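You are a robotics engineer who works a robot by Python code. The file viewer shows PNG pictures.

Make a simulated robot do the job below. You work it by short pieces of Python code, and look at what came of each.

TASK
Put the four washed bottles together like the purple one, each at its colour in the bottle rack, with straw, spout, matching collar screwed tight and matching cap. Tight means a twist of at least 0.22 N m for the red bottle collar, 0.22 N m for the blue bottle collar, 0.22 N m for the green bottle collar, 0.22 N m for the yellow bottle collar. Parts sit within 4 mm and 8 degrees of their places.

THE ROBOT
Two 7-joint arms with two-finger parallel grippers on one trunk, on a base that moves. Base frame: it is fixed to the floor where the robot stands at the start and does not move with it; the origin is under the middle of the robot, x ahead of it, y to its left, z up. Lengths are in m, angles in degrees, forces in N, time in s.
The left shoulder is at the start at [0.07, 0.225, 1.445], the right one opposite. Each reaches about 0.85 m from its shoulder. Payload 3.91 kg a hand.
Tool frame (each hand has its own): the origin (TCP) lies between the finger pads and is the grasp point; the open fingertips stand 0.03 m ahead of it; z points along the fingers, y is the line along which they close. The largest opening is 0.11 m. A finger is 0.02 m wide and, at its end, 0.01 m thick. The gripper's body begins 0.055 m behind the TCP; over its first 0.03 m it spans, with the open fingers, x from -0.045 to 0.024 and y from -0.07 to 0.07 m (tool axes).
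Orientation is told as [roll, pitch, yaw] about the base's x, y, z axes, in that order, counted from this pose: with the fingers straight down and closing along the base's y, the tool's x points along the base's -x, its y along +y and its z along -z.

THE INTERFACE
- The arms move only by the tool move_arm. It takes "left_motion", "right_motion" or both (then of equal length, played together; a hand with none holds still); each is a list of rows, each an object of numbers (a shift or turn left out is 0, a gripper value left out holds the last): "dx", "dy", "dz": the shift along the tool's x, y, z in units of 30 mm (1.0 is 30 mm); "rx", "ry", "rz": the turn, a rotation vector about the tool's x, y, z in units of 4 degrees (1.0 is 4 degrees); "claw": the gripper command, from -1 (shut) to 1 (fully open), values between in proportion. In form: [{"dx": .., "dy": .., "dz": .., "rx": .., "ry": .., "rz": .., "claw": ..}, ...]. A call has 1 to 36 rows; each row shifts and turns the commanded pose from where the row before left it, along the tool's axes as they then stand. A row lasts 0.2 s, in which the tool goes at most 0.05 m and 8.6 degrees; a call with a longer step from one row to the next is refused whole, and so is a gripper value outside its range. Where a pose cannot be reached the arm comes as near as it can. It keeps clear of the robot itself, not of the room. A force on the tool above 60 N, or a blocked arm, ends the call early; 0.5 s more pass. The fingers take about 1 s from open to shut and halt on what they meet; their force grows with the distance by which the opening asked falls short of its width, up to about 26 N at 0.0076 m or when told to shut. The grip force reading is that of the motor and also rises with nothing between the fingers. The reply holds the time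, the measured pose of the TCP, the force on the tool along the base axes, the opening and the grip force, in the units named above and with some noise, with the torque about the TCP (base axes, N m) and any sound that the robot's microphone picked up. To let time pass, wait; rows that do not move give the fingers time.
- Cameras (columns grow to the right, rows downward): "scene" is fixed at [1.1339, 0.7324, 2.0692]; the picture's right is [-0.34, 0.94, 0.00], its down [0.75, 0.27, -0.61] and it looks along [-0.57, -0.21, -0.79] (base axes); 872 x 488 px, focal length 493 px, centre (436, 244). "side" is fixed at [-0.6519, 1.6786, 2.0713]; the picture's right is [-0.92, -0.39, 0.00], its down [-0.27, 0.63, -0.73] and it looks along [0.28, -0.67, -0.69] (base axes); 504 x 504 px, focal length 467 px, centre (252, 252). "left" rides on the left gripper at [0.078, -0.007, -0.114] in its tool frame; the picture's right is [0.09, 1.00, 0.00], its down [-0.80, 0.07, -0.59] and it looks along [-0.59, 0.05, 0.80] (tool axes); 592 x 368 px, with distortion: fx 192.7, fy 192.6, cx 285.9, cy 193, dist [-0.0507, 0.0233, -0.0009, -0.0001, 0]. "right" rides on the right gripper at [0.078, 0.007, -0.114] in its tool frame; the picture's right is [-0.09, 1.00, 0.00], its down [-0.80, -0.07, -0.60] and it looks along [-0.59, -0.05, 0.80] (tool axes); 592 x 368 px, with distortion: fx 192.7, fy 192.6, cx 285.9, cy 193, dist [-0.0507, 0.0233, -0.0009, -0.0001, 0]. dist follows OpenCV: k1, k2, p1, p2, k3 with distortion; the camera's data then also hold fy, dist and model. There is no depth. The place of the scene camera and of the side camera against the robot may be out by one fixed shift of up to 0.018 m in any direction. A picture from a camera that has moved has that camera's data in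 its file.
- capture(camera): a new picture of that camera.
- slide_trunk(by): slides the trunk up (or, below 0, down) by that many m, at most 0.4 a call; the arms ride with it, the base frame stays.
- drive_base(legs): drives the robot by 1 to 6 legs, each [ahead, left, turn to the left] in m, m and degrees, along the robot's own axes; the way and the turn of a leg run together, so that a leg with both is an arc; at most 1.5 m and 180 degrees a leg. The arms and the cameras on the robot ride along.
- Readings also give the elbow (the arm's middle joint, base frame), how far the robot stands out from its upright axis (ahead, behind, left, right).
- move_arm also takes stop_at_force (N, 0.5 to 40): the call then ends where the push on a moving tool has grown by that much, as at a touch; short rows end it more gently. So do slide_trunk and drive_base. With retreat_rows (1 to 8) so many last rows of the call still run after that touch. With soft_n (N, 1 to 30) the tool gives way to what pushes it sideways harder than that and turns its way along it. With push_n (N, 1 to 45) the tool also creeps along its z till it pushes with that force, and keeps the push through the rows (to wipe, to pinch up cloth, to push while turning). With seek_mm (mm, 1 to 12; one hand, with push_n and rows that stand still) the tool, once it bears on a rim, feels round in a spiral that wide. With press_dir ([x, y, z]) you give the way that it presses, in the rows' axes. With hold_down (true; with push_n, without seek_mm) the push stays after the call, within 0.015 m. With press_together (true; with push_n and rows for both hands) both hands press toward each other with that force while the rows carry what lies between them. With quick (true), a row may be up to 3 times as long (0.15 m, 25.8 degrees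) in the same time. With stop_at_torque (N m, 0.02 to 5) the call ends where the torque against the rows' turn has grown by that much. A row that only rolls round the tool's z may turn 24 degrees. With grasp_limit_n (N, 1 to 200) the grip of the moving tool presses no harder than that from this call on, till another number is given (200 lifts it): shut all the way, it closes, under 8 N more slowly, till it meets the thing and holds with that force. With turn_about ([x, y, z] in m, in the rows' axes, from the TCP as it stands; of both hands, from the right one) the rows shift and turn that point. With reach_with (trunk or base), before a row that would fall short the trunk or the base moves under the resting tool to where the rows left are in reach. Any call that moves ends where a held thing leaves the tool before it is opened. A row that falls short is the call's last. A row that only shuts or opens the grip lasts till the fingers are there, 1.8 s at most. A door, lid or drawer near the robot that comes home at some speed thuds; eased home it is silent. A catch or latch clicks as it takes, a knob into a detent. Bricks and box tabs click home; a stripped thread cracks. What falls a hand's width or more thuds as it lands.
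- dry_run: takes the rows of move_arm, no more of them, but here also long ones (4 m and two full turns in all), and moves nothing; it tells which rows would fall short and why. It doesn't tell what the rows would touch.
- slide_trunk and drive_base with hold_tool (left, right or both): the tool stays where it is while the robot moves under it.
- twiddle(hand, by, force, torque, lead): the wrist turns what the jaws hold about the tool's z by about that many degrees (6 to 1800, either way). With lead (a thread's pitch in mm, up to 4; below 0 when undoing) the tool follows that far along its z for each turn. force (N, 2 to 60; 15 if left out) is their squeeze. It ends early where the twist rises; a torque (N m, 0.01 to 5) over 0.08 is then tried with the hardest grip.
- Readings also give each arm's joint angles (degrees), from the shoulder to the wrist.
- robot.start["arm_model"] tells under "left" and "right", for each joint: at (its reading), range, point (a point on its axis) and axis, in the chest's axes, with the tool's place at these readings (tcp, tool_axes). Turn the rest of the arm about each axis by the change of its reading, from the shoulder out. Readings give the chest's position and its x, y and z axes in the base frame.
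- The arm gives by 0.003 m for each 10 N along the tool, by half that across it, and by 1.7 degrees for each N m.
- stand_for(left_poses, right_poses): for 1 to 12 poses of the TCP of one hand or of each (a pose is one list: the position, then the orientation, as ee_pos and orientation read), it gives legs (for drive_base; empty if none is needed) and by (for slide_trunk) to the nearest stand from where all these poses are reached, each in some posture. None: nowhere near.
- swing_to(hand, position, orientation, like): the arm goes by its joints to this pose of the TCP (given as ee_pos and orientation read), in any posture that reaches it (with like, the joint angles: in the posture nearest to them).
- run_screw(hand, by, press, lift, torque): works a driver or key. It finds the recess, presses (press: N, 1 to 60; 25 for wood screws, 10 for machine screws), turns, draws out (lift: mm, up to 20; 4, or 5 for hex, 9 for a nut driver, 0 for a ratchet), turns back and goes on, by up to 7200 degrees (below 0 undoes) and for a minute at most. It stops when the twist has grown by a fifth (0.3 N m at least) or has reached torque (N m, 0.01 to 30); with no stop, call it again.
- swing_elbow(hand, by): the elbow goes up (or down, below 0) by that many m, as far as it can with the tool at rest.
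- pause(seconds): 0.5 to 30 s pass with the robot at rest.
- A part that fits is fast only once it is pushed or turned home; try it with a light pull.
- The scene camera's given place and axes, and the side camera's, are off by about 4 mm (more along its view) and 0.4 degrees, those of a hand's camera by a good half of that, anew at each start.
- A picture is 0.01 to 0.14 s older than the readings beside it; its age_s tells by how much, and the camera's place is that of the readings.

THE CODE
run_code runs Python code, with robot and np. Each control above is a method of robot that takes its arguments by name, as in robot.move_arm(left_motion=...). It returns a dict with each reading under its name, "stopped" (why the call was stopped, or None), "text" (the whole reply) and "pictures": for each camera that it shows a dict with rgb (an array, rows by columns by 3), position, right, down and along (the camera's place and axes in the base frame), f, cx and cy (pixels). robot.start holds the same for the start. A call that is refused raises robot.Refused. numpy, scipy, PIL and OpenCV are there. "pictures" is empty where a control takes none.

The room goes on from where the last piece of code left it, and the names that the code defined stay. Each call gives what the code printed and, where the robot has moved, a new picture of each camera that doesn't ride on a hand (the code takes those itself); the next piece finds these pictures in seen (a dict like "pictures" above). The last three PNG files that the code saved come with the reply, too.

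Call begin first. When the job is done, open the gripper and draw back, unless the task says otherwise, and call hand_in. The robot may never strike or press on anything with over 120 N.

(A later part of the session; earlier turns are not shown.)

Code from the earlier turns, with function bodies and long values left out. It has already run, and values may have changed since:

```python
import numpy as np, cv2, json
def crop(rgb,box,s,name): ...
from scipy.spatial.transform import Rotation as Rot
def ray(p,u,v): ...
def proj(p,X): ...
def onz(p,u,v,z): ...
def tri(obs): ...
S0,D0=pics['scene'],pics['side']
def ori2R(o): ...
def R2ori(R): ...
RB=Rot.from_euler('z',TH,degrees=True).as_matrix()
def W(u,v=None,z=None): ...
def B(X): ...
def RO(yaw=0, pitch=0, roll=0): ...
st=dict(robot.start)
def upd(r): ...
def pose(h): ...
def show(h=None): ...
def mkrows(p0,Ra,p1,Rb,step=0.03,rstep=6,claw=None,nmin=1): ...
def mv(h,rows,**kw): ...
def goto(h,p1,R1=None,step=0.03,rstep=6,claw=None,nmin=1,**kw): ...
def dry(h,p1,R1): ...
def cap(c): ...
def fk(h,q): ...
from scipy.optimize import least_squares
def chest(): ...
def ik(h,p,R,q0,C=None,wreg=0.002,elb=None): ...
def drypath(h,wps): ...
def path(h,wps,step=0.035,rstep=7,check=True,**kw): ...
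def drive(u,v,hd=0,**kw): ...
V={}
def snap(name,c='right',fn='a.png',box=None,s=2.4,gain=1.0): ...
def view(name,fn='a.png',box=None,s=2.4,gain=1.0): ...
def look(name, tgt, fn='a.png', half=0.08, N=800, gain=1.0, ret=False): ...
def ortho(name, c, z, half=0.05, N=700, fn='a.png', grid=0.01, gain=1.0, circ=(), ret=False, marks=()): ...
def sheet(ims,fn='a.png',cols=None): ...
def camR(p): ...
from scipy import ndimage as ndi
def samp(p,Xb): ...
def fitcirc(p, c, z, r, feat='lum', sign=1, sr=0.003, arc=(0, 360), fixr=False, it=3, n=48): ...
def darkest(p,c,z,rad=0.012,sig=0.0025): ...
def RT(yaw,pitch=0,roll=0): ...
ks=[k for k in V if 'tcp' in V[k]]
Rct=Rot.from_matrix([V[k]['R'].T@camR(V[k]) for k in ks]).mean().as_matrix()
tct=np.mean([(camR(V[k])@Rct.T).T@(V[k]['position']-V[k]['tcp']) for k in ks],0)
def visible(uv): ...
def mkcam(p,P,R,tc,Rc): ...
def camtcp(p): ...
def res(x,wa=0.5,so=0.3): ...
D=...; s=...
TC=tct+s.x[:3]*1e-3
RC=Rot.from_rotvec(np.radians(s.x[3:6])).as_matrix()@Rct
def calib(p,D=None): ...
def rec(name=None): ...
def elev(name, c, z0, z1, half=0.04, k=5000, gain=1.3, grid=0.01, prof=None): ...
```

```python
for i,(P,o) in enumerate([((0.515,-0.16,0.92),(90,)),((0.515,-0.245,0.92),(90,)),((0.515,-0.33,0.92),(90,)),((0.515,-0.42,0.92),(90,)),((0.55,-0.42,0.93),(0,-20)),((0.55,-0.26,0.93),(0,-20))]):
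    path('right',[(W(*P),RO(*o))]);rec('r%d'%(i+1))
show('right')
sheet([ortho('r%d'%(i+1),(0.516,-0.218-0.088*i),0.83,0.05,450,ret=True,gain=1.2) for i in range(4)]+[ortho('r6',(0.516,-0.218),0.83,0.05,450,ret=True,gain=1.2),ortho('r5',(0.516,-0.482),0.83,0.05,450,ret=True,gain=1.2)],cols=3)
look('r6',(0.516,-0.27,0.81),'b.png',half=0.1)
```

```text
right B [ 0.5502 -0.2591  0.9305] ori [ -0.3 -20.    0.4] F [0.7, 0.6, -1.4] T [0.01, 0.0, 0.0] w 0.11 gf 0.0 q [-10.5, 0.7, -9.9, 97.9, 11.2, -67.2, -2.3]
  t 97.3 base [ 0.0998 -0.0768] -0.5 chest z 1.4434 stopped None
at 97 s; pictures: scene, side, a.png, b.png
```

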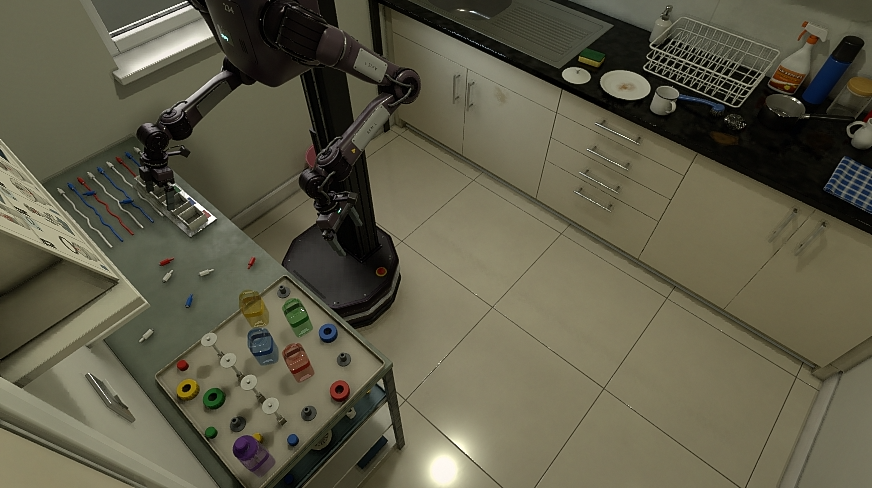

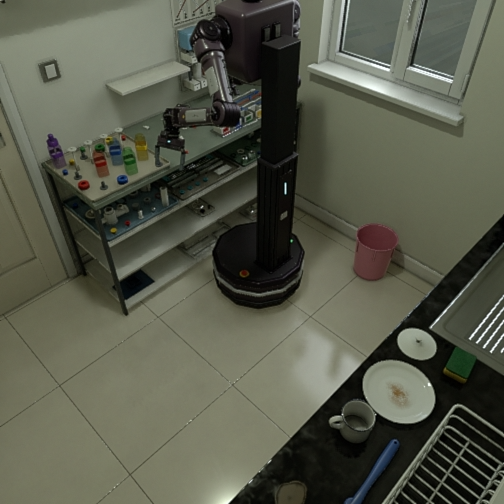

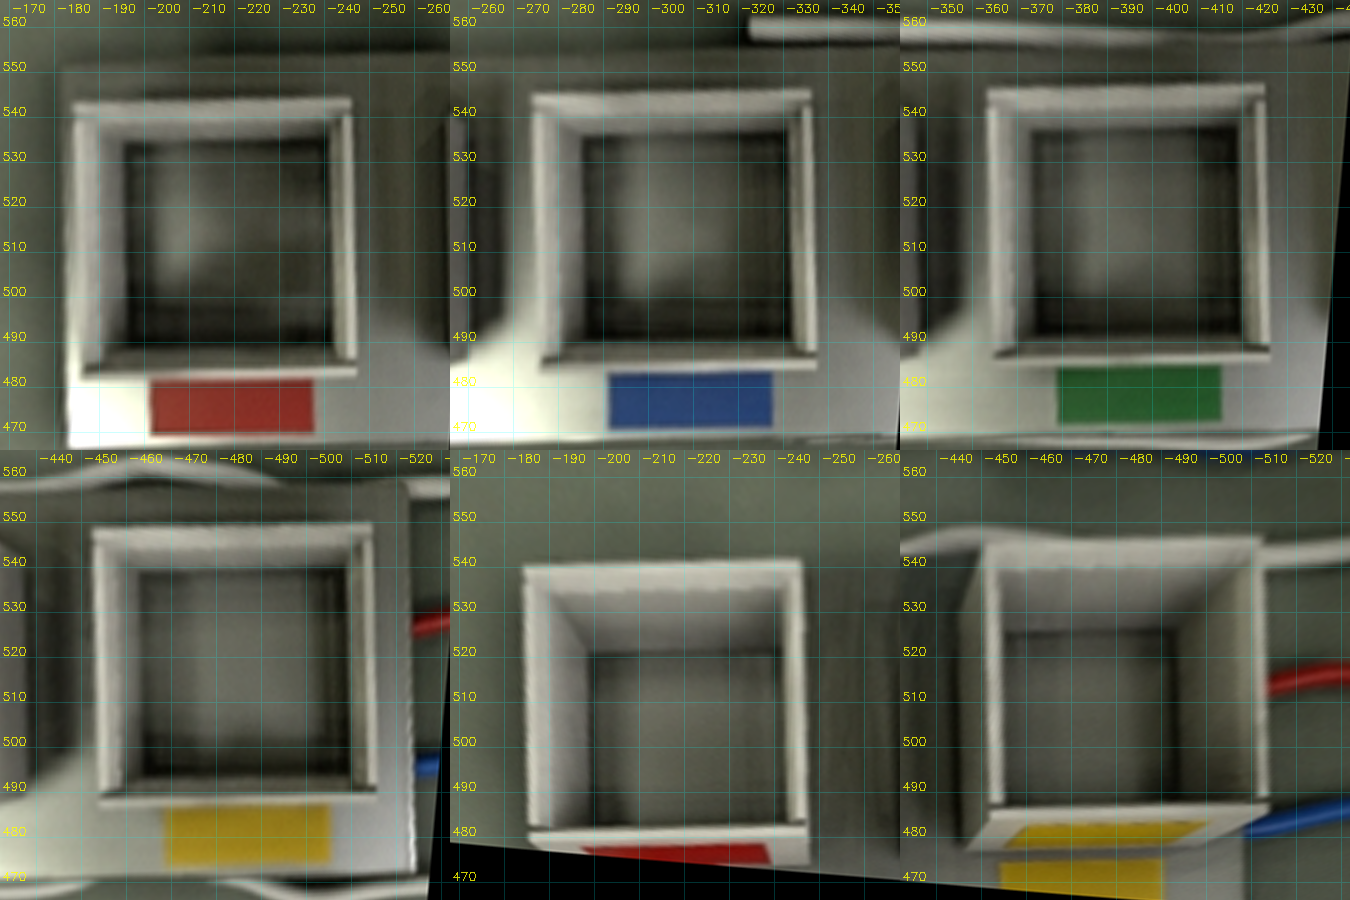

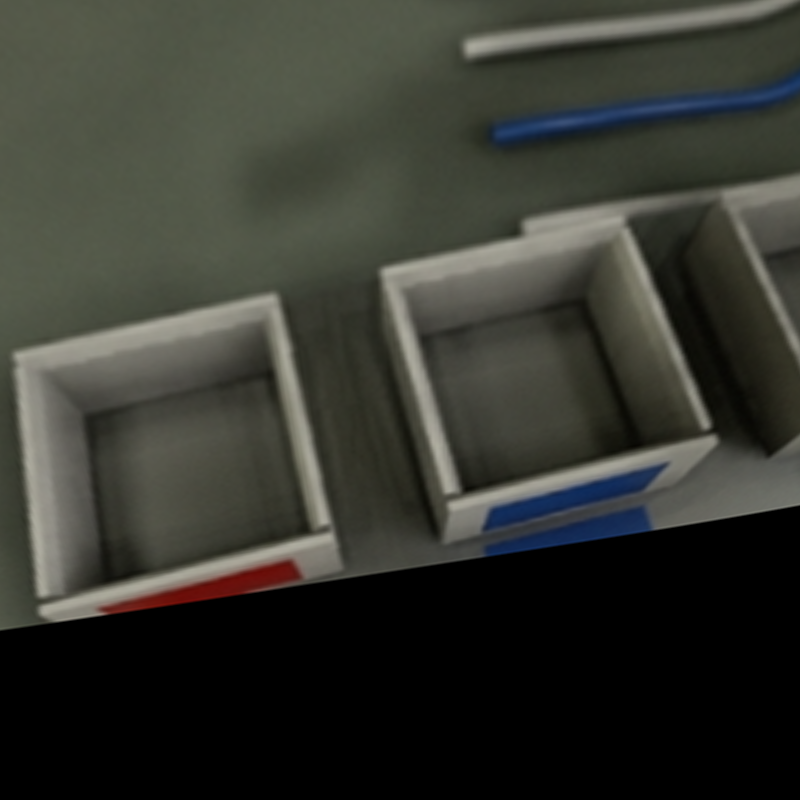

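```python
def opx(name,c,z,half,N,x,y):
    k=N/2/half;return (V[name],*proj(V[name],W(c[0]-(y-N/2)/k,c[1]-(x-N/2)/k,z))[0])
for nm,c,(n1,l1,o1),(n2,l2,o2) in [('red',(0.516,-0.218),('r1',[(73,103),(351,98),(357,374),(81,379)],(0,0)),('r6',[(523,566),(802,560),(807,833),(529,840)],(450,450))),
   ('yel',(0.516,-0.482),('r4',[(93,530),(372,524),(377,800),(99,805)],(0,450)),('r5',[(982,543),(1264,537),(1268,812),(989,817)],(900,450)))]:
    Xs=[]
    for a,b in zip(l1,l2):
        X,e=tri([opx(n1,c,0.83,0.05,450,a[0]-o1[0],a[1]-o1[1]),opx(n2,c,0.83,0.05,450,b[0]-o2[0],b[1]-o2[1])]);Xs.append(B(X));print(nm,B(X),e)
    print(np.mean(Xs,0))
def sq(c,yaw,h,z,rc=0.0,n=12):
    pts=[]
    for q in range(4):
        a=np.radians(90*q+yaw);e1=np.array([np.cos(a),np.sin(a)]);e2=np.array([-e1[1],e1[0]])
        for t in np.linspace(-(h-rc),h-rc,n):pts.append(np.array(c[:2])+h*e1+t*e2)
        if rc:
            for b in (30,60):pts.append(np.array(c[:2])+(h-rc)*(e1+e2)+rc*(np.cos(np.radians(b))*e1+np.sin(np.radians(b))*e2))
    return np.c_[np.array(pts),np.full(len(pts),z)]
def circ(c,r,z,n=36):
    a=np.linspace(0,2*np.pi,n,endpoint=False);return np.c_[c[0]+r*np.cos(a),c[1]+r*np.sin(a),np.full(n,z)]
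def over(name,tgt,curves,half=0.08,N=480,gain=1.3):
    p=V[name] if isinstance(name,str) else name
    im=look(p,tgt,half=half,N=N,gain=gain,ret=True)
    T=W(tgt);d=T-p['position'];L=np.linalg.norm(d);d/=L;r=np.cross(d,[0,0,1.]);r/=np.linalg.norm(r);dn=np.cross(d,r)
    cols=[(255,0,255),(0,255,255),(255,255,255),(255,128,0)]
    for j,cv in enumerate(curves):
        X=cv@RB.T-p['position'];s=L/(X@d)*N/2/half
        for x,y in zip(X@r*s+N/2,X@dn*s+N/2):cv2.circle(im,(int(round(x)),int(round(y))),1,cols[j%4],-1)
    return im
def bott(c,yaw,h=0.026): return [sq(c,yaw,h,0.784,0.008),np.vstack([sq(c,yaw,h,0.835,0.008),sq(c,yaw,h,0.858,0.008)]),circ(c,0.02,0.912)]
BOT={'red':((0.616,0.469),-15),'blue':((0.648,0.361),-38),'yellow':((0.597,0.250),-41),'green':((0.532,0.361),-11)}
sheet([over(k,(*BOT['red'][0],0.85),bott(*BOT['red'])) for k in ('c0','c-90','b3')]+[over(k,(*BOT['green'][0],0.85),bott(*BOT['green'])) for k in ('c0','cb135','b3')],cols=3)
```

```text
red [ 0.5442 -0.182   0.823 ] [0.0004, 0.0004]
red [ 0.5454 -0.2462  0.8233] [0.0002, 0.0002]
red [ 0.4822 -0.2474  0.8246] [0.0002, 0.0002]
red [ 0.4808 -0.184   0.824 ] [0.0006, 0.0006]
[ 0.5132 -0.2149  0.8238]
yel [ 0.5493 -0.4514  0.8236] [0.0003, 0.0003]
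yel [ 0.5502 -0.5154  0.8249] [0.0006, 0.0006]
yel [ 0.4873 -0.5165  0.8245] [0.0005, 0.0005]
yel [ 0.4862 -0.4529  0.8239] [0.0003, 0.0003]
[ 0.5183 -0.4841  0.8242]
at 97 s; pictures: a.png
```

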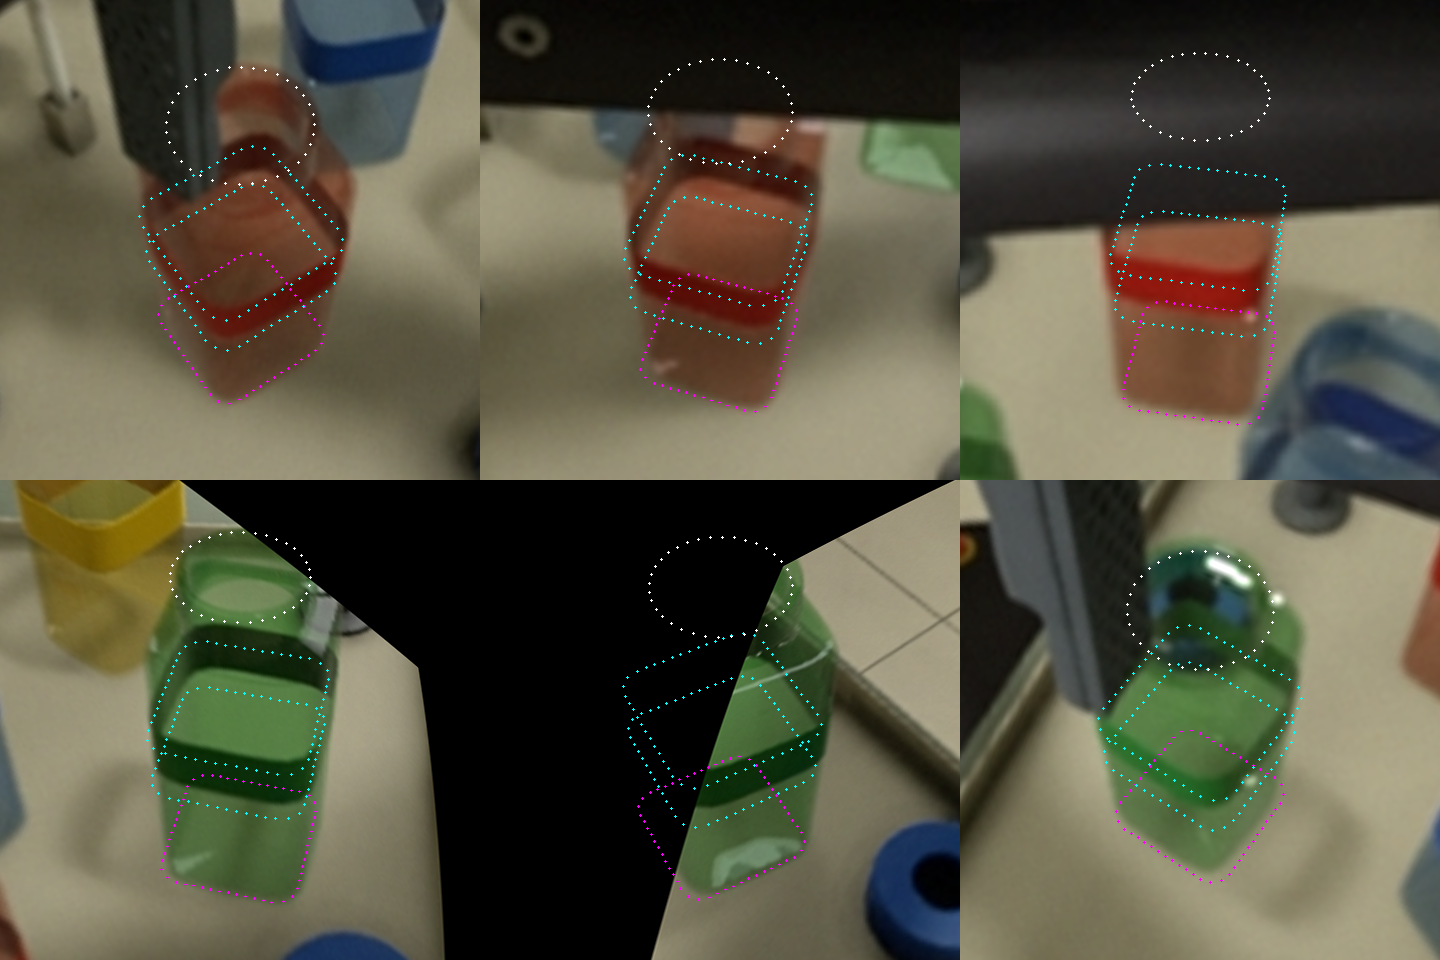

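```python
def handmask(p,uv):
    u,v=uv[:,0],uv[:,1];ok=(u>4)&(u<588)&(v>4)&(v<228-(u-150)*0.055-5)
    if p.get('w',0.11)>0.1:
        for poly in ([(205,158),(222,158),(227,182),(206,232),(150,232),(180,180)],[(350,146),(370,146),(394,164),(428,214),(368,218),(348,172)]):
            P=np.array(poly,np.float32);ok&=np.array([cv2.pointPolygonTest(P,(float(a),float(b)),False)<0 for a,b in uv])
    return ok
def edgefit(model,x0,cams,srs=(4,2.5,1.5),free=None,scale=None,prior=None,verbose=False):
    # model(x,cam_bench_pos)-> (points Nx3, tangents Nx3, use N, feat (None or (fn,sign,outward Nx3)))
    x=np.array(x0,float);free=list(range(len(x))) if free is None else free
    for sr in srs:
        M=[]
        for p in cams:
            cb=B(p['position']);P,Tn,use=model(x,cb)[:3];uv=proj(p,P@RB.T);t=proj(p,(P+Tn*1e-4)@RB.T)-uv
            n=np.stack([t[:,1],-t[:,0]],1);n/=np.linalg.norm(n,axis=1,keepdims=True)+1e-12
            use=use&handmask(p,uv)&((P@RB.T-p['position'])@p['along']>0.02)
            if use.sum()<4:continue
            s=np.arange(-sr-1,sr+1.01,0.1);Q=uv[use][:,None,:]+n[use][:,None,:]*s[None,:,None]
            col=np.stack([ndi.map_coordinates(p['rgb'][...,c].astype(float),[Q[...,1],Q[...,0]],order=1,mode='nearest') for c in range(3)],-1)
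            g=np.linalg.norm(ndi.gaussian_filter1d(col,5,axis=1,order=1,mode='nearest'),axis=2)[:,10:-10]*10
            i=g.argmax(1);w=np.clip(g.max(1)/8,0,1)*((i>0)&(i<g.shape[1]-1))
            M.append((p,cb,use,n[use],uv[use]+n[use]*s[10:-10][i][:,None],w))
        def f(y):
            xx=x.copy();xx[free]=y;out=[]
            for p,cb,use,n,E,w in M: out.append(w*((proj(p,model(xx,cb)[0][use]@RB.T)-E)*n).sum(1))
            if prior is not None: out.append(prior(xx))
            return np.concatenate(out)
        o=least_squares(f,x[free],loss='cauchy',f_scale=0.4,x_scale='jac');x[free]=o.x
    return x,float(np.median(np.abs(o.fun[o.fun!=0]))),int((o.fun!=0).sum())
def sqedges(c,yaw,h,z,cb,side,span=0.6,n=8):
    P=[];T=[];U=[]
    for q in range(4):
        a=np.radians(90*q+yaw);e1=np.array([np.cos(a),np.sin(a),0]);e2=np.array([-e1[1],e1[0],0]);m=np.array([c[0],c[1],z])+h*e1
        d=(cb-m)@e1/np.linalg.norm(cb-m)
        for t in np.linspace(-span*h,span*h,n):P.append(m+t*e2);T.append(e2);U.append(True if side==0 else d*side>0.12)
    return np.array(P),np.array(T),np.array(U)
def cat(L): return tuple(np.concatenate([l[i] for l in L]) for i in range(3))
def mbot(x,cb):
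    u,v,yaw,h,z0,z1,z2,hb=x
    return cat([sqedges((u,v),yaw,h,z0,cb,1),sqedges((u,v),yaw,hb,z1,cb,1),sqedges((u,v),yaw,hb,z2,cb,1),sqedges((u,v),yaw,hb,z1,cb,-1),sqedges((u,v),yaw,hb,z2,cb,-1)])
tk=[k for k in V if k[0] in 'bcds']
BF={}
for col,(c,yaw) in BOT.items():
    x,e,n=edgefit(mbot,[*c,yaw,0.025,0.785,0.844,0.866,0.0255],[V[k] for k in tk],srs=(4,3,2,1.5));BF[col]=x;print(col,x,round(e,2),n)
def bott(x): return [sq(x,x[2],x[3],x[4],0.008),np.vstack([sq(x,x[2],x[7],x[5],0.008),sq(x,x[2],x[7],x[6],0.008)]),circ(x,0.02,0.914)]
sheet([over(k,(*BF[c][:2],0.86),bott(BF[c]),N=360) for c,k in [('red','cb45'),('red','s1'),('green','c0'),('green','b3'),('blue','c0'),('blue','s1'),('yellow','s1'),('yellow','b1')]],cols=4)
```

```text
red [  0.614    0.4695 -16.8815   0.0256   0.7854   0.8465   0.868    0.0269] 0.21 1150
blue [  0.6471   0.363  -36.2374   0.0264   0.7878   0.8466   0.8681   0.027 ] 0.27 869
yellow [  0.5937   0.2497 -37.8912   0.0272   0.7892   0.8466   0.8682   0.0268] 0.34 480
green [  0.53     0.3632 -12.3533   0.027    0.7887   0.8466   0.868    0.0269] 0.3 503
at 97 s; pictures: a.png
```

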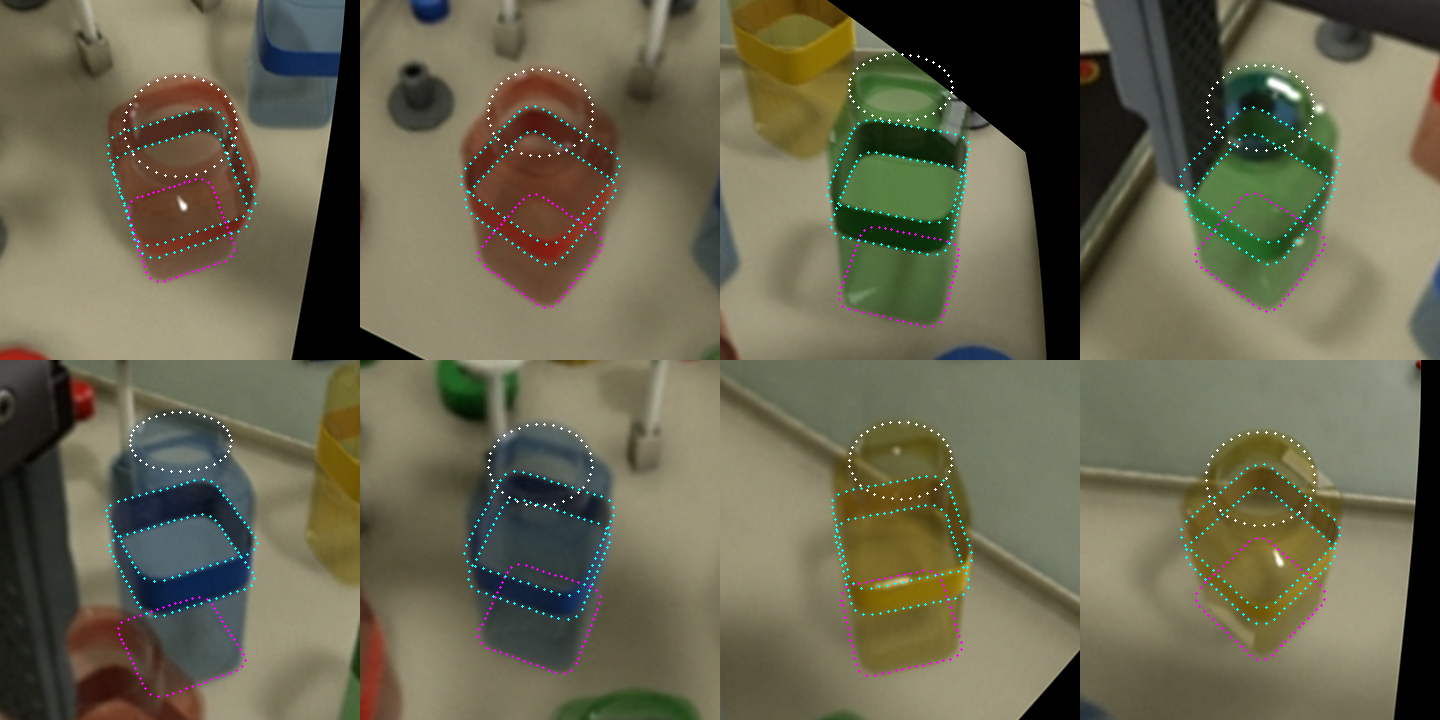

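```python
ORD=['red','blue','green','yellow']
def pocket(x,i): a=np.radians(x[2]);return np.array([x[0]+i*x[3]*np.sin(a),x[1]-i*x[3]*np.cos(a)])
def mrack(x,cb):
    L=[]
    for i in range(4):
        c=pocket(x,i);P,T,U=sqedges(c,x[2],x[4],x[5],cb,-1,span=0.85,n=10);L.append((P,T,U))
    return cat(L)
RK,e,n=edgefit(mrack,[0.5132,-0.2149,1.09,0.08975,0.03175,0.824],[V['r%d'%i] for i in range(7)],srs=(1.5,1.2));print(RK,e,n,[pocket(RK,i) for i in range(4)])
for i in range(7): print(edgefit(mrack,RK,[V['r%d'%i]],srs=(1.5,1.2),free=[0,1,2]))
def claw(w,h='right',**kw):
    return mv(h,[dict(claw=float(np.clip(2*w/0.11-1,-1,1)))],**kw)
def tool():
    p,R=pose('right');return B(p),R2ori(RB.T@R)
path('right',[(W(0.53,-0.27,0.96),RO(0,-20)),(W(0.53,-0.28,0.98),RO(90,0)),(W(0.53,-0.30,1.03),RO(90,0))])
drive(0.10,0.50);show('right')
x=BF['yellow'];yw=x[2]+90
path('right',[(W(x[0],x[1],0.99),RO(yw))]);p=rec('t');show('right')
x2,e,n=edgefit(mbot,x,[p],free=[0,1,2]);print(x2[:3]-x[:3],e,n)
sheet([over(p,(*x[:2],0.86),bott(x2))])
```

```text
[ 0.5127 -0.2146  1.1995  0.0899  0.0319  0.8243] 0.21268560273518883 331 [array([ 0.5127, -0.2146]), array([ 0.5146, -0.3044]), array([ 0.5165, -0.3943]), array([ 0.5184, -0.4841])]
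(array([ 0.5126, -0.2145,  1.3329,  0.0899,  0.0319,  0.8243]), 0.018753099850652474, 39)
(array([ 0.5129, -0.2154,  1.2252,  0.0899,  0.0319,  0.8243]), 0.09434672122606236, 26)
(array([ 0.5131, -0.2152,  1.1578,  0.0899,  0.0319,  0.8243]), 0.1017297372785072, 39)
(array([ 0.5127, -0.2146,  1.1005,  0.0899,  0.0319,  0.8243]), 0.10303956557727054, 43)
(array([ 0.5133, -0.2141,  1.1362,  0.0899,  0.0319,  0.8243]), 0.10322819250534247, 45)
(array([ 0.5117, -0.2146,  1.3314,  0.0899,  0.0319,  0.8243]), 0.08749739557553404, 68)
(array([ 0.5124, -0.2146,  1.2716,  0.0899,  0.0319,  0.8243]), 0.0742385013013464, 72)
right B [0.5302 0.2778 1.0314] ori [ 0.1 -0.3 90. ] F [-0.3, -0.3, 0.6] T [-0.02, 0.01, -0.02] w 0.11 gf 0.0 q [-0.3, -7.2, 9.1, 106.1, -24.4, -106.2, -76.4]
  t 105.3 base [0.0973 0.5054] -0.7 chest z 1.4449 stopped None
right B [0.5945 0.2483 0.9879] ori [-0.1  0.1 52.2] F [0.1, -0.6, 0.5] T [0.03, -0.02, 0.02] w 0.11 gf 0.0 q [9.5, -0.2, 5.4, 87.8, -8.6, -97.1, -49.7]
  t 107.4 base [0.0973 0.5049] -0.7 chest z 1.4451 stopped None
[ 0.0019 -0.0019  0.1898] 0.38258133783958825 47
at 107 s; pictures: scene, side, a.png
```

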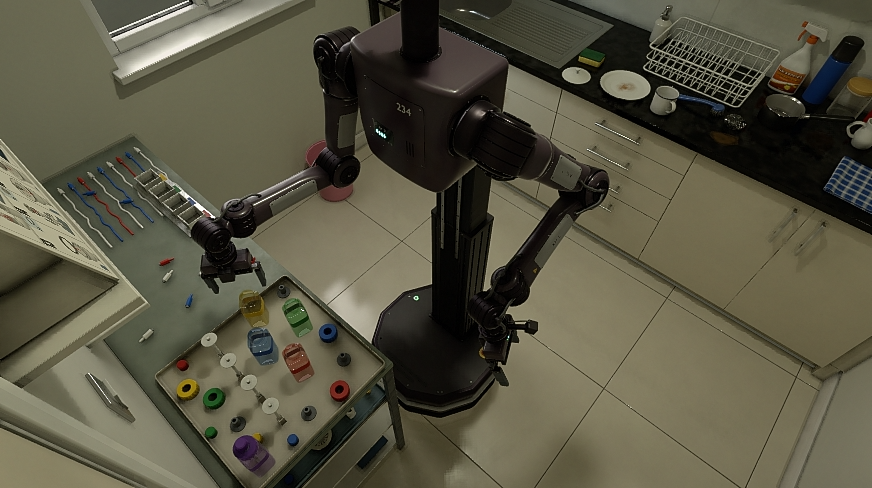

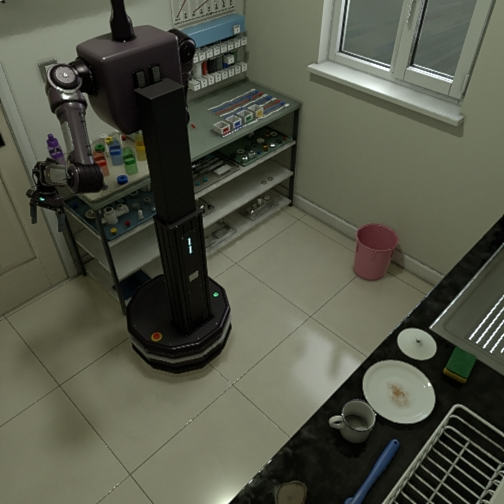

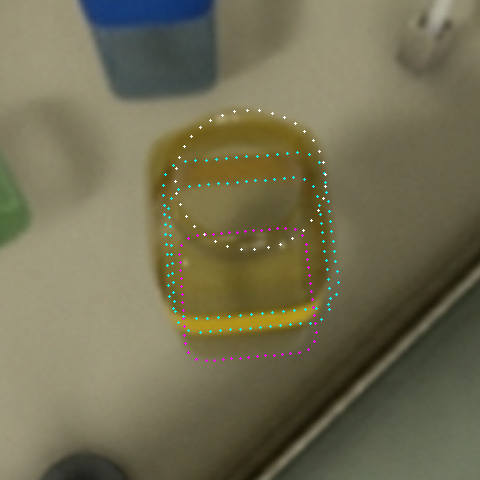

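```python
for c in BF:
    try:
        x2,e,n=edgefit(mbot,BF[c],[p],free=[0,1,2],srs=(2,1.5));print(c,x2[:3]-BF[c][:3],e,n)
    except Exception as e:print(c,e)
sheet([over(p,(*BF[c][:2],0.86),bott(BF[c])) for c in ('yellow','blue','green')])
```

```text
red need at least one array to concatenate
blue [-0.0008  0.0001 -0.044 ] 0.18458254422545178 44
yellow [ 0.0014 -0.0014  0.0004] 0.39101704277053695 48
green [-0.0004 -0.0002  0.2452] 0.22500805074438038 33
at 107 s; pictures: a.png
```

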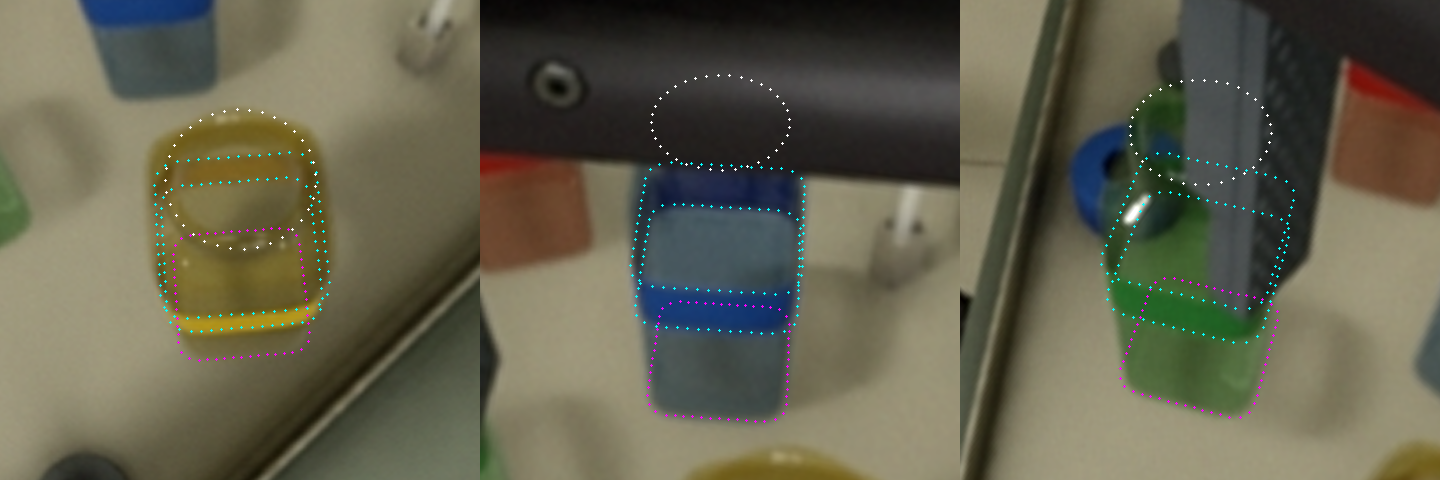

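```python
def fpose():
    p=rec();return p['tcp'],p['R'],p
def settle(Pb,R,tol=0.0008):
    # one correcting step from the fused pose
    P,Rm,p=fpose();T=W(Pb)
    if np.linalg.norm(P-T)>tol or np.degrees(Rot.from_matrix(Rm.T@R).magnitude())>0.3:
        mv('right',mkrows(P,Rm,T,R));P,Rm,p=fpose()
    return p
def rel(du=0,dv=0,dz=0,step=0.02,nmin=1,extra=0,**kw):
    P,R=pose('right');rows=mkrows(P,R,P+W(du,dv,dz),R,step,6,None,nmin)+[dict(dx=0)]*extra
    return mv('right',rows,**kw)
x=BF['yellow'];yw=x[2]+90
claw(0.085)
path('right',[(W(x[0],x[1],0.95),RO(yw))]);p=settle((x[0],x[1],0.95),RO(yw));print(B(p['tcp']))
rel(dz=0.875-B(p['tcp'])[2],stop_at_force=6);show('right');rec('g0')
r=claw(0.0);show('right');rec('g1')
rel(dz=0.03,step=0.01);show('right');rec('g2')
sheet([V[k]['rgb'][40:260,150:430].repeat(2,0).repeat(2,1) for k in('g0','g1','g2')])
```

```text
[0.592 0.25  0.949]
STOP: stopped in row 2 (right hand): the force on the tool changed by as much as was asked; the commanded pose now lies on the row's line, as far along as the tool got
right B [0.5939 0.2487 0.925 ] ori [-0.2  0.1 52.2] F [0.1, -0.2, -0.4] T [-0.01, -0.01, -0.03] w 0.085 gf 0.0 q [9.3, 1.2, 3.9, 78.1, -8.4, -87.1, -48.5]
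  t 111.8 base [0.0973 0.5049] -0.7 chest z 1.445 stopped stopped in row 2 (right hand): the force on the tool changed by as much as was asked; the commanded pose now lies on the row's line, as far along as the tool got
right B [0.5921 0.2505 0.9252] ori [ 0.4 -0.4 52.1] F [0.2, -1.0, 0.8] T [-0.03, 0.04, 0.02] w 0.0002 gf 18.3 q [9.4, 0.6, 4.8, 77.9, -8.7, -87.4, -49.0]
  t 113.0 base [0.0973 0.5049] -0.7 chest z 1.445 stopped None
right B [0.5929 0.2503 0.9558] ori [ 0.4 -0.4 52.1] F [-0.6, 0.3, 0.5] T [-0.01, 0.03, 0.0] w 0.0002 gf 18.4 q [9.1, -0.1, 5.5, 83.2, -9.2, -92.2, -49.0]
  t 114.3 base [0.0973 0.5049] -0.7 chest z 1.4451 stopped None
at 114 s; pictures: scene, side, a.png
```

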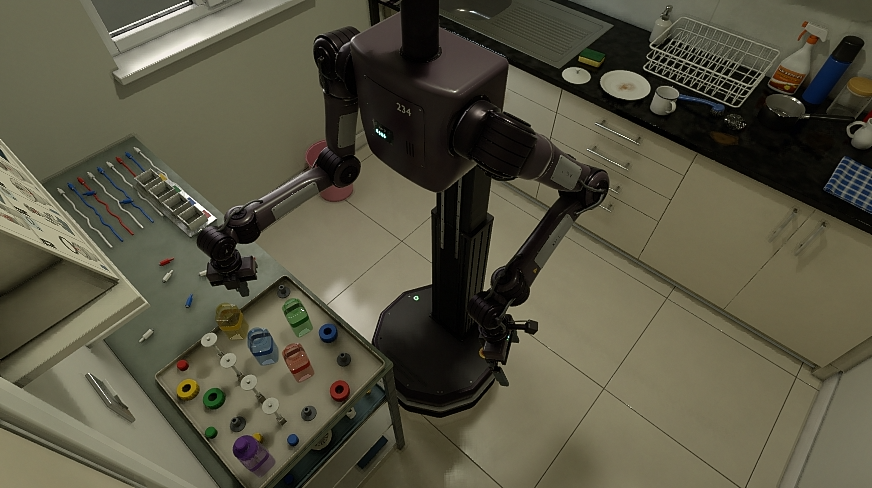

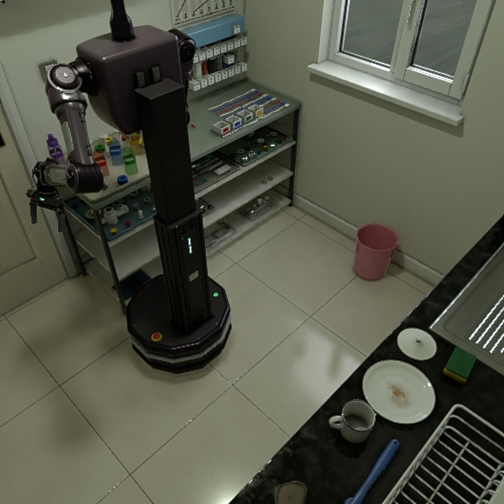

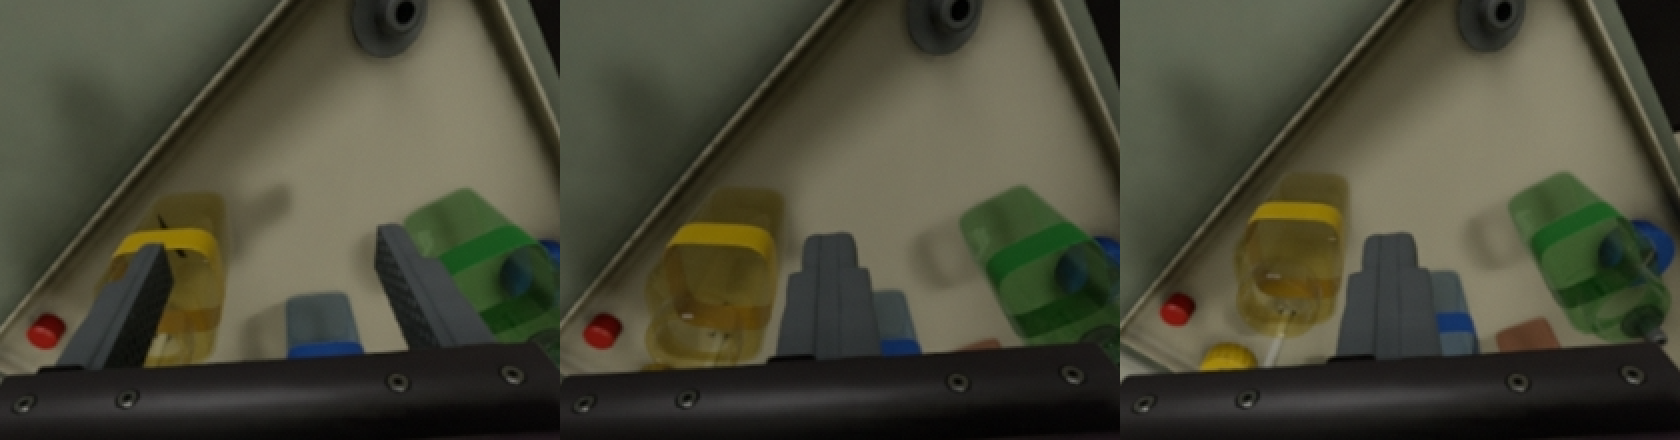

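```python
V['pre']=p
sheet([V[k]['rgb'][0:260,130:450].repeat(2,0).repeat(2,1) for k in('t','pre')])
crop(seen['scene']['rgb'],(150,260,400,488),4,'b.png')
for k in ('pre','g0','g1','g2'):
    best=None
    for du in (0.02,0.03,0.04,0.05):
        x0=BF['yellow'].copy();x0[0]+=du;x0[1]-=du*0.77
        try:x2,e,n=edgefit(mbot,x0,[V[k]],free=[0,1,2],srs=(6,4,2,1.5))
        except Exception:continue
        if best is None or e<best[1]:best=(x2,e,n)
    print(k,best)
sheet([over(V['g2'],(*best[0][:2],0.86),bott(best[0]))],'c.png')
```

```text
pre (array([  0.6446,   0.2125, -21.0657,   0.0272,   0.7892,   0.8466,   0.8682,   0.0268]), 0.17916817898953824, 47)
g0 (array([  0.6109,   0.2302, -44.5346,   0.0272,   0.7892,   0.8466,   0.8682,   0.0268]), 0.214883065855488, 41)
g1 (array([  0.6181,   0.2254, -42.4189,   0.0272,   0.7892,   0.8466,   0.8682,   0.0268]), 0.13806043780319702, 35)
g2 (array([  0.6239,   0.2294, -36.6483,   0.0272,   0.7892,   0.8466,   0.8682,   0.0268]), 0.20721664765665618, 39)
at 114 s; pictures: a.png, b.png, c.png
```

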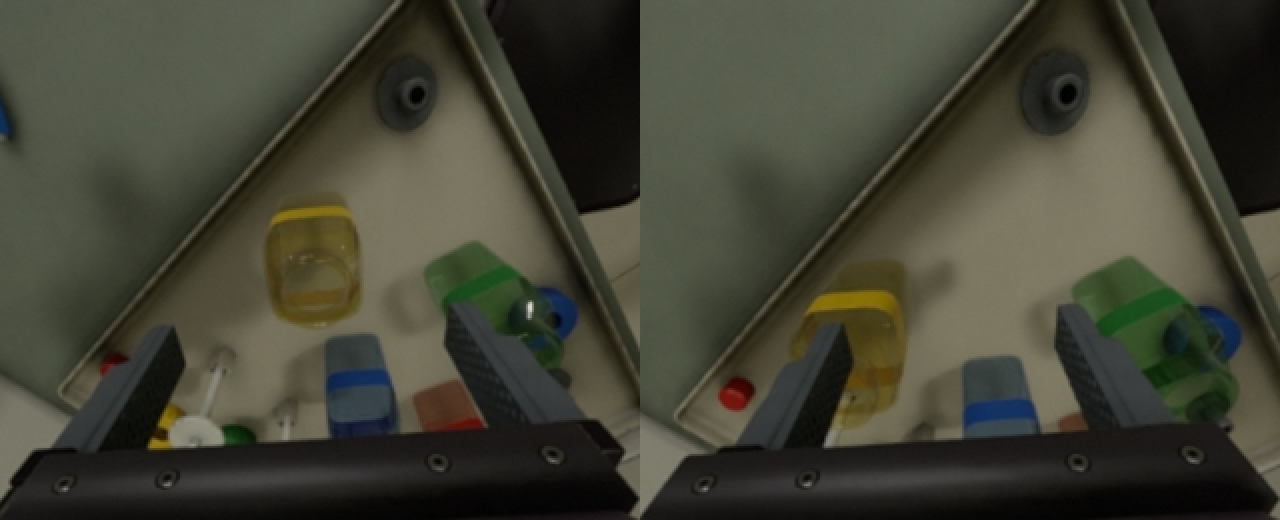

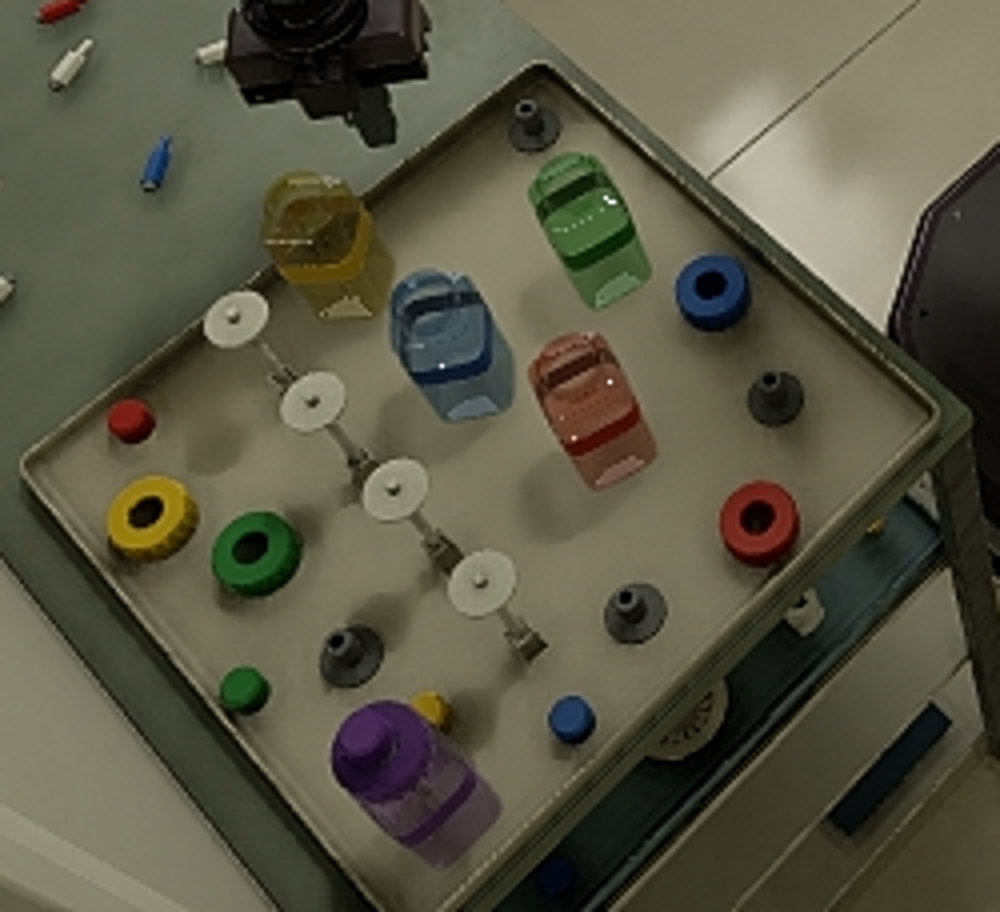

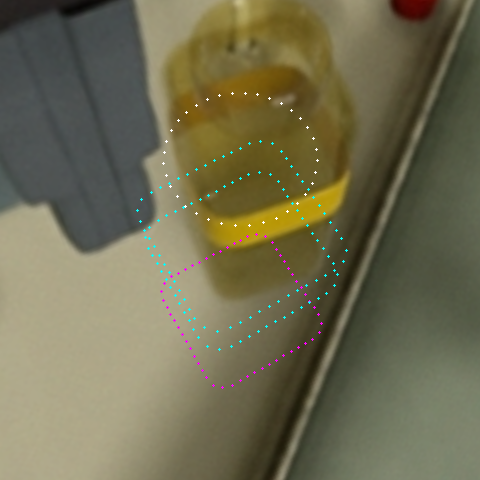

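```python
print(B(onz(S0,150+306/4,260+203/4,0.926)),B(onz(S0,130+590/5,260+185/5,0.926)))
rel(dz=0.035);claw(0.11)
path('right',[(W(0.60,0.22,0.99),RO(52))]);rec('y1')
path('right',[(W(0.635,0.19,0.99),RO(75))]);rec('y2')
def findbot(x0,cams,rng=0.012):
    best=None
    for du in (-rng,0,rng):
      for dv in (-rng,0,rng):
        x=np.array(x0);x[0]+=du;x[1]+=dv
        try:x2,e,n=edgefit(mbot,x,cams,free=[0,1,2],srs=(6,4,2,1.5))
        except Exception:continue
        sc=n/(e+0.3)
        if best is None or sc>best[3]:best=(x2,e,n,sc)
    return best
x0=BF['yellow'].copy();x0[:2]=(0.65,0.245)
b=findbot(x0,[V['y1'],V['y2']]);print(b)
sheet([over(V[k],(*b[0][:2],0.86),bott(b[0]),N=400) for k in('pre','g2','y1','y2')])
```

```text
[0.6614 0.2502 0.926 ] [0.5986 0.2577 0.926 ]
(array([  0.6582,   0.2374, -45.5482,   0.0272,   0.7892,   0.8466,   0.8682,   0.0268]), 0.2262968274242078, 102, 193.80698245742144)
at 119 s; pictures: scene, side, a.png
```

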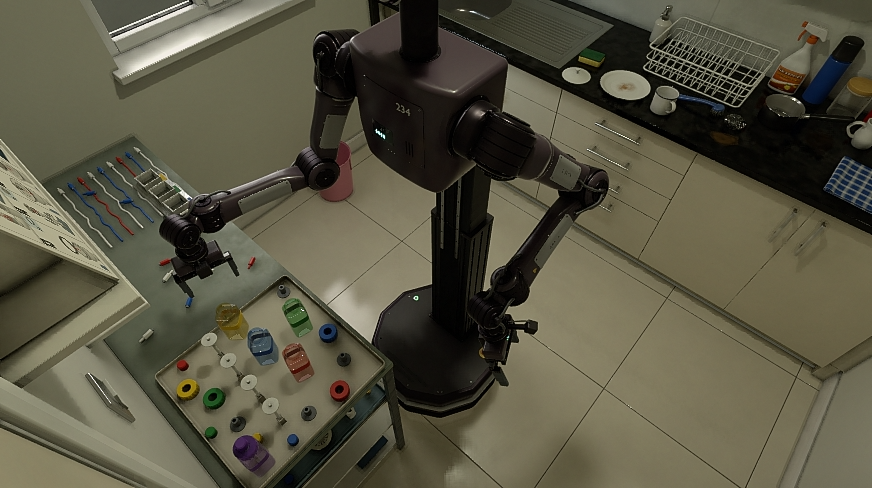

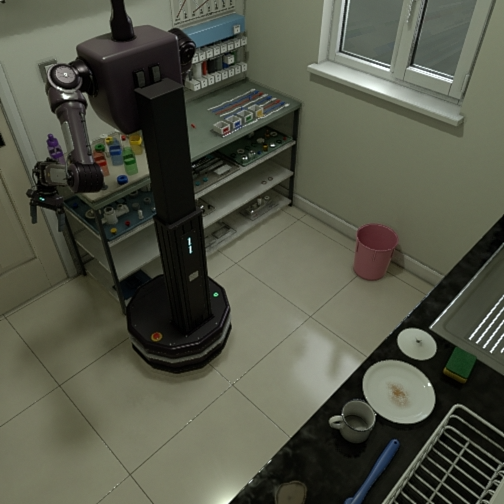

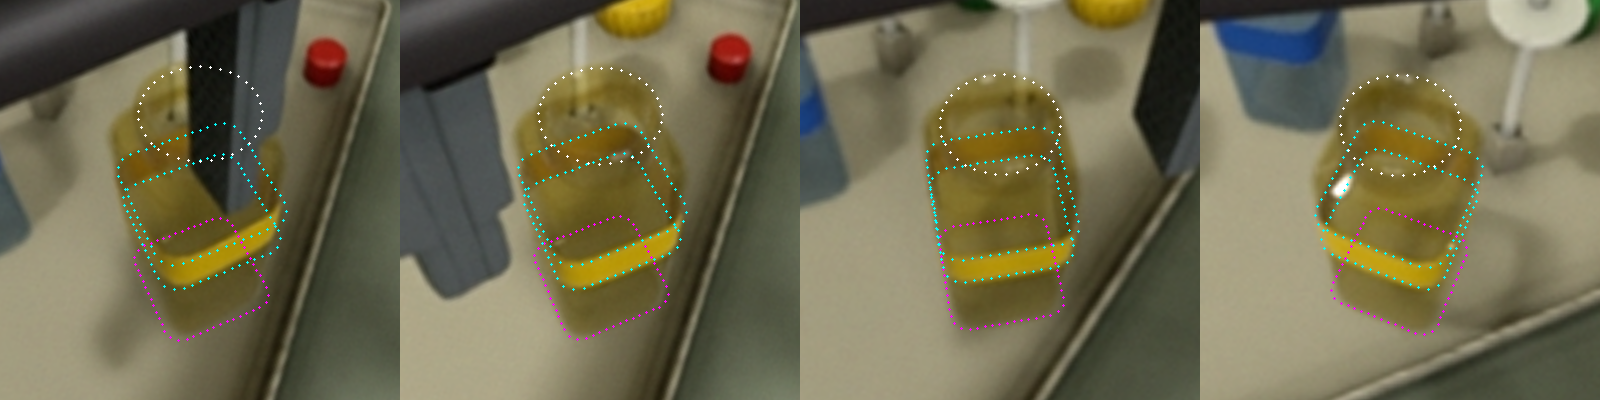

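```python
BF['yellow']=b[0]
class Abort(Exception):pass
def need(r):
    if r['stopped']: raise Abort(r['stopped'])
    return r
def fix_dims(x): x=np.array(x);x[3:]=(0.0263,0.7872,0.8466,0.868,0.0269);return x
def pick_bottle(col,yw):
    x=fix_dims(BF[col]);R=RO(yw)
    if abs(st['right_grip_width']-0.088)>0.002:claw(0.088)
    path('right',[(W(x[0],x[1],max(tool()[0][2],0.97)),R),(W(x[0],x[1],0.955),R)]);p=settle((x[0],x[1],0.955),R);V['pre']=p
    x2,e,n=edgefit(mbot,x,[p],free=[0,1,2],srs=(2,1.5));print('check',x2[:3]-x[:3],e,n)
    ims=[over(p,(*x[:2],0.86),bott(x),N=400)];sheet(ims)
    if np.linalg.norm(x2[:2]-x[:2])>0.003 or e>0.42 or abs(x2[2]-x[2])>3:raise Abort('bottle not where expected')
    need(rel(dz=0.875-B(p['tcp'])[2],stop_at_force=4));g0=rec('g0')
    claw(0.0);show('right');g1=rec('g1')
    if not 0.047<st['right_grip_width']<0.056:raise Abort('width')
    rel(dz=0.02,step=0.01);rel(dz=0.135,step=0.025);show('right');g2=rec('g2')
    sheet([V[k]['rgb'][40:260,150:430].repeat(2,0).repeat(2,1) for k in('pre','g0','g2')])
    print('grip z',B(g1['tcp']))
    return B(g1['tcp'])
G=pick_bottle('yellow',44.5)
```

```text
check [-0.0002  0.0007  0.547 ] 0.2701345424002219 49
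right B [0.6598 0.2365 0.8767] ori [ 0.2  0.1 44.7] F [0.0, -1.5, -0.5] T [0.01, -0.04, -0.01] w 0.0532 gf 25.3 q [26.9, 2.8, 3.0, 46.8, -5.0, -73.7, -44.6]
  t 127.0 base [0.0973 0.5049] -0.7 chest z 1.4448 stopped None
right B [0.6617 0.2371 1.0315] ori [ 0.1 -0.1 44.8] F [0.0, 0.4, -0.3] T [0.01, 0.0, 0.02] w 0.0535 gf 26.0 q [23.5, 0.9, 6.1, 76.8, -7.7, -100.3, -43.9]
  t 129.8 base [0.0973 0.5049] -0.7 chest z 1.4447 stopped None
grip z [0.6591 0.2361 0.8766]
at 130 s; pictures: scene, side, a.png
```

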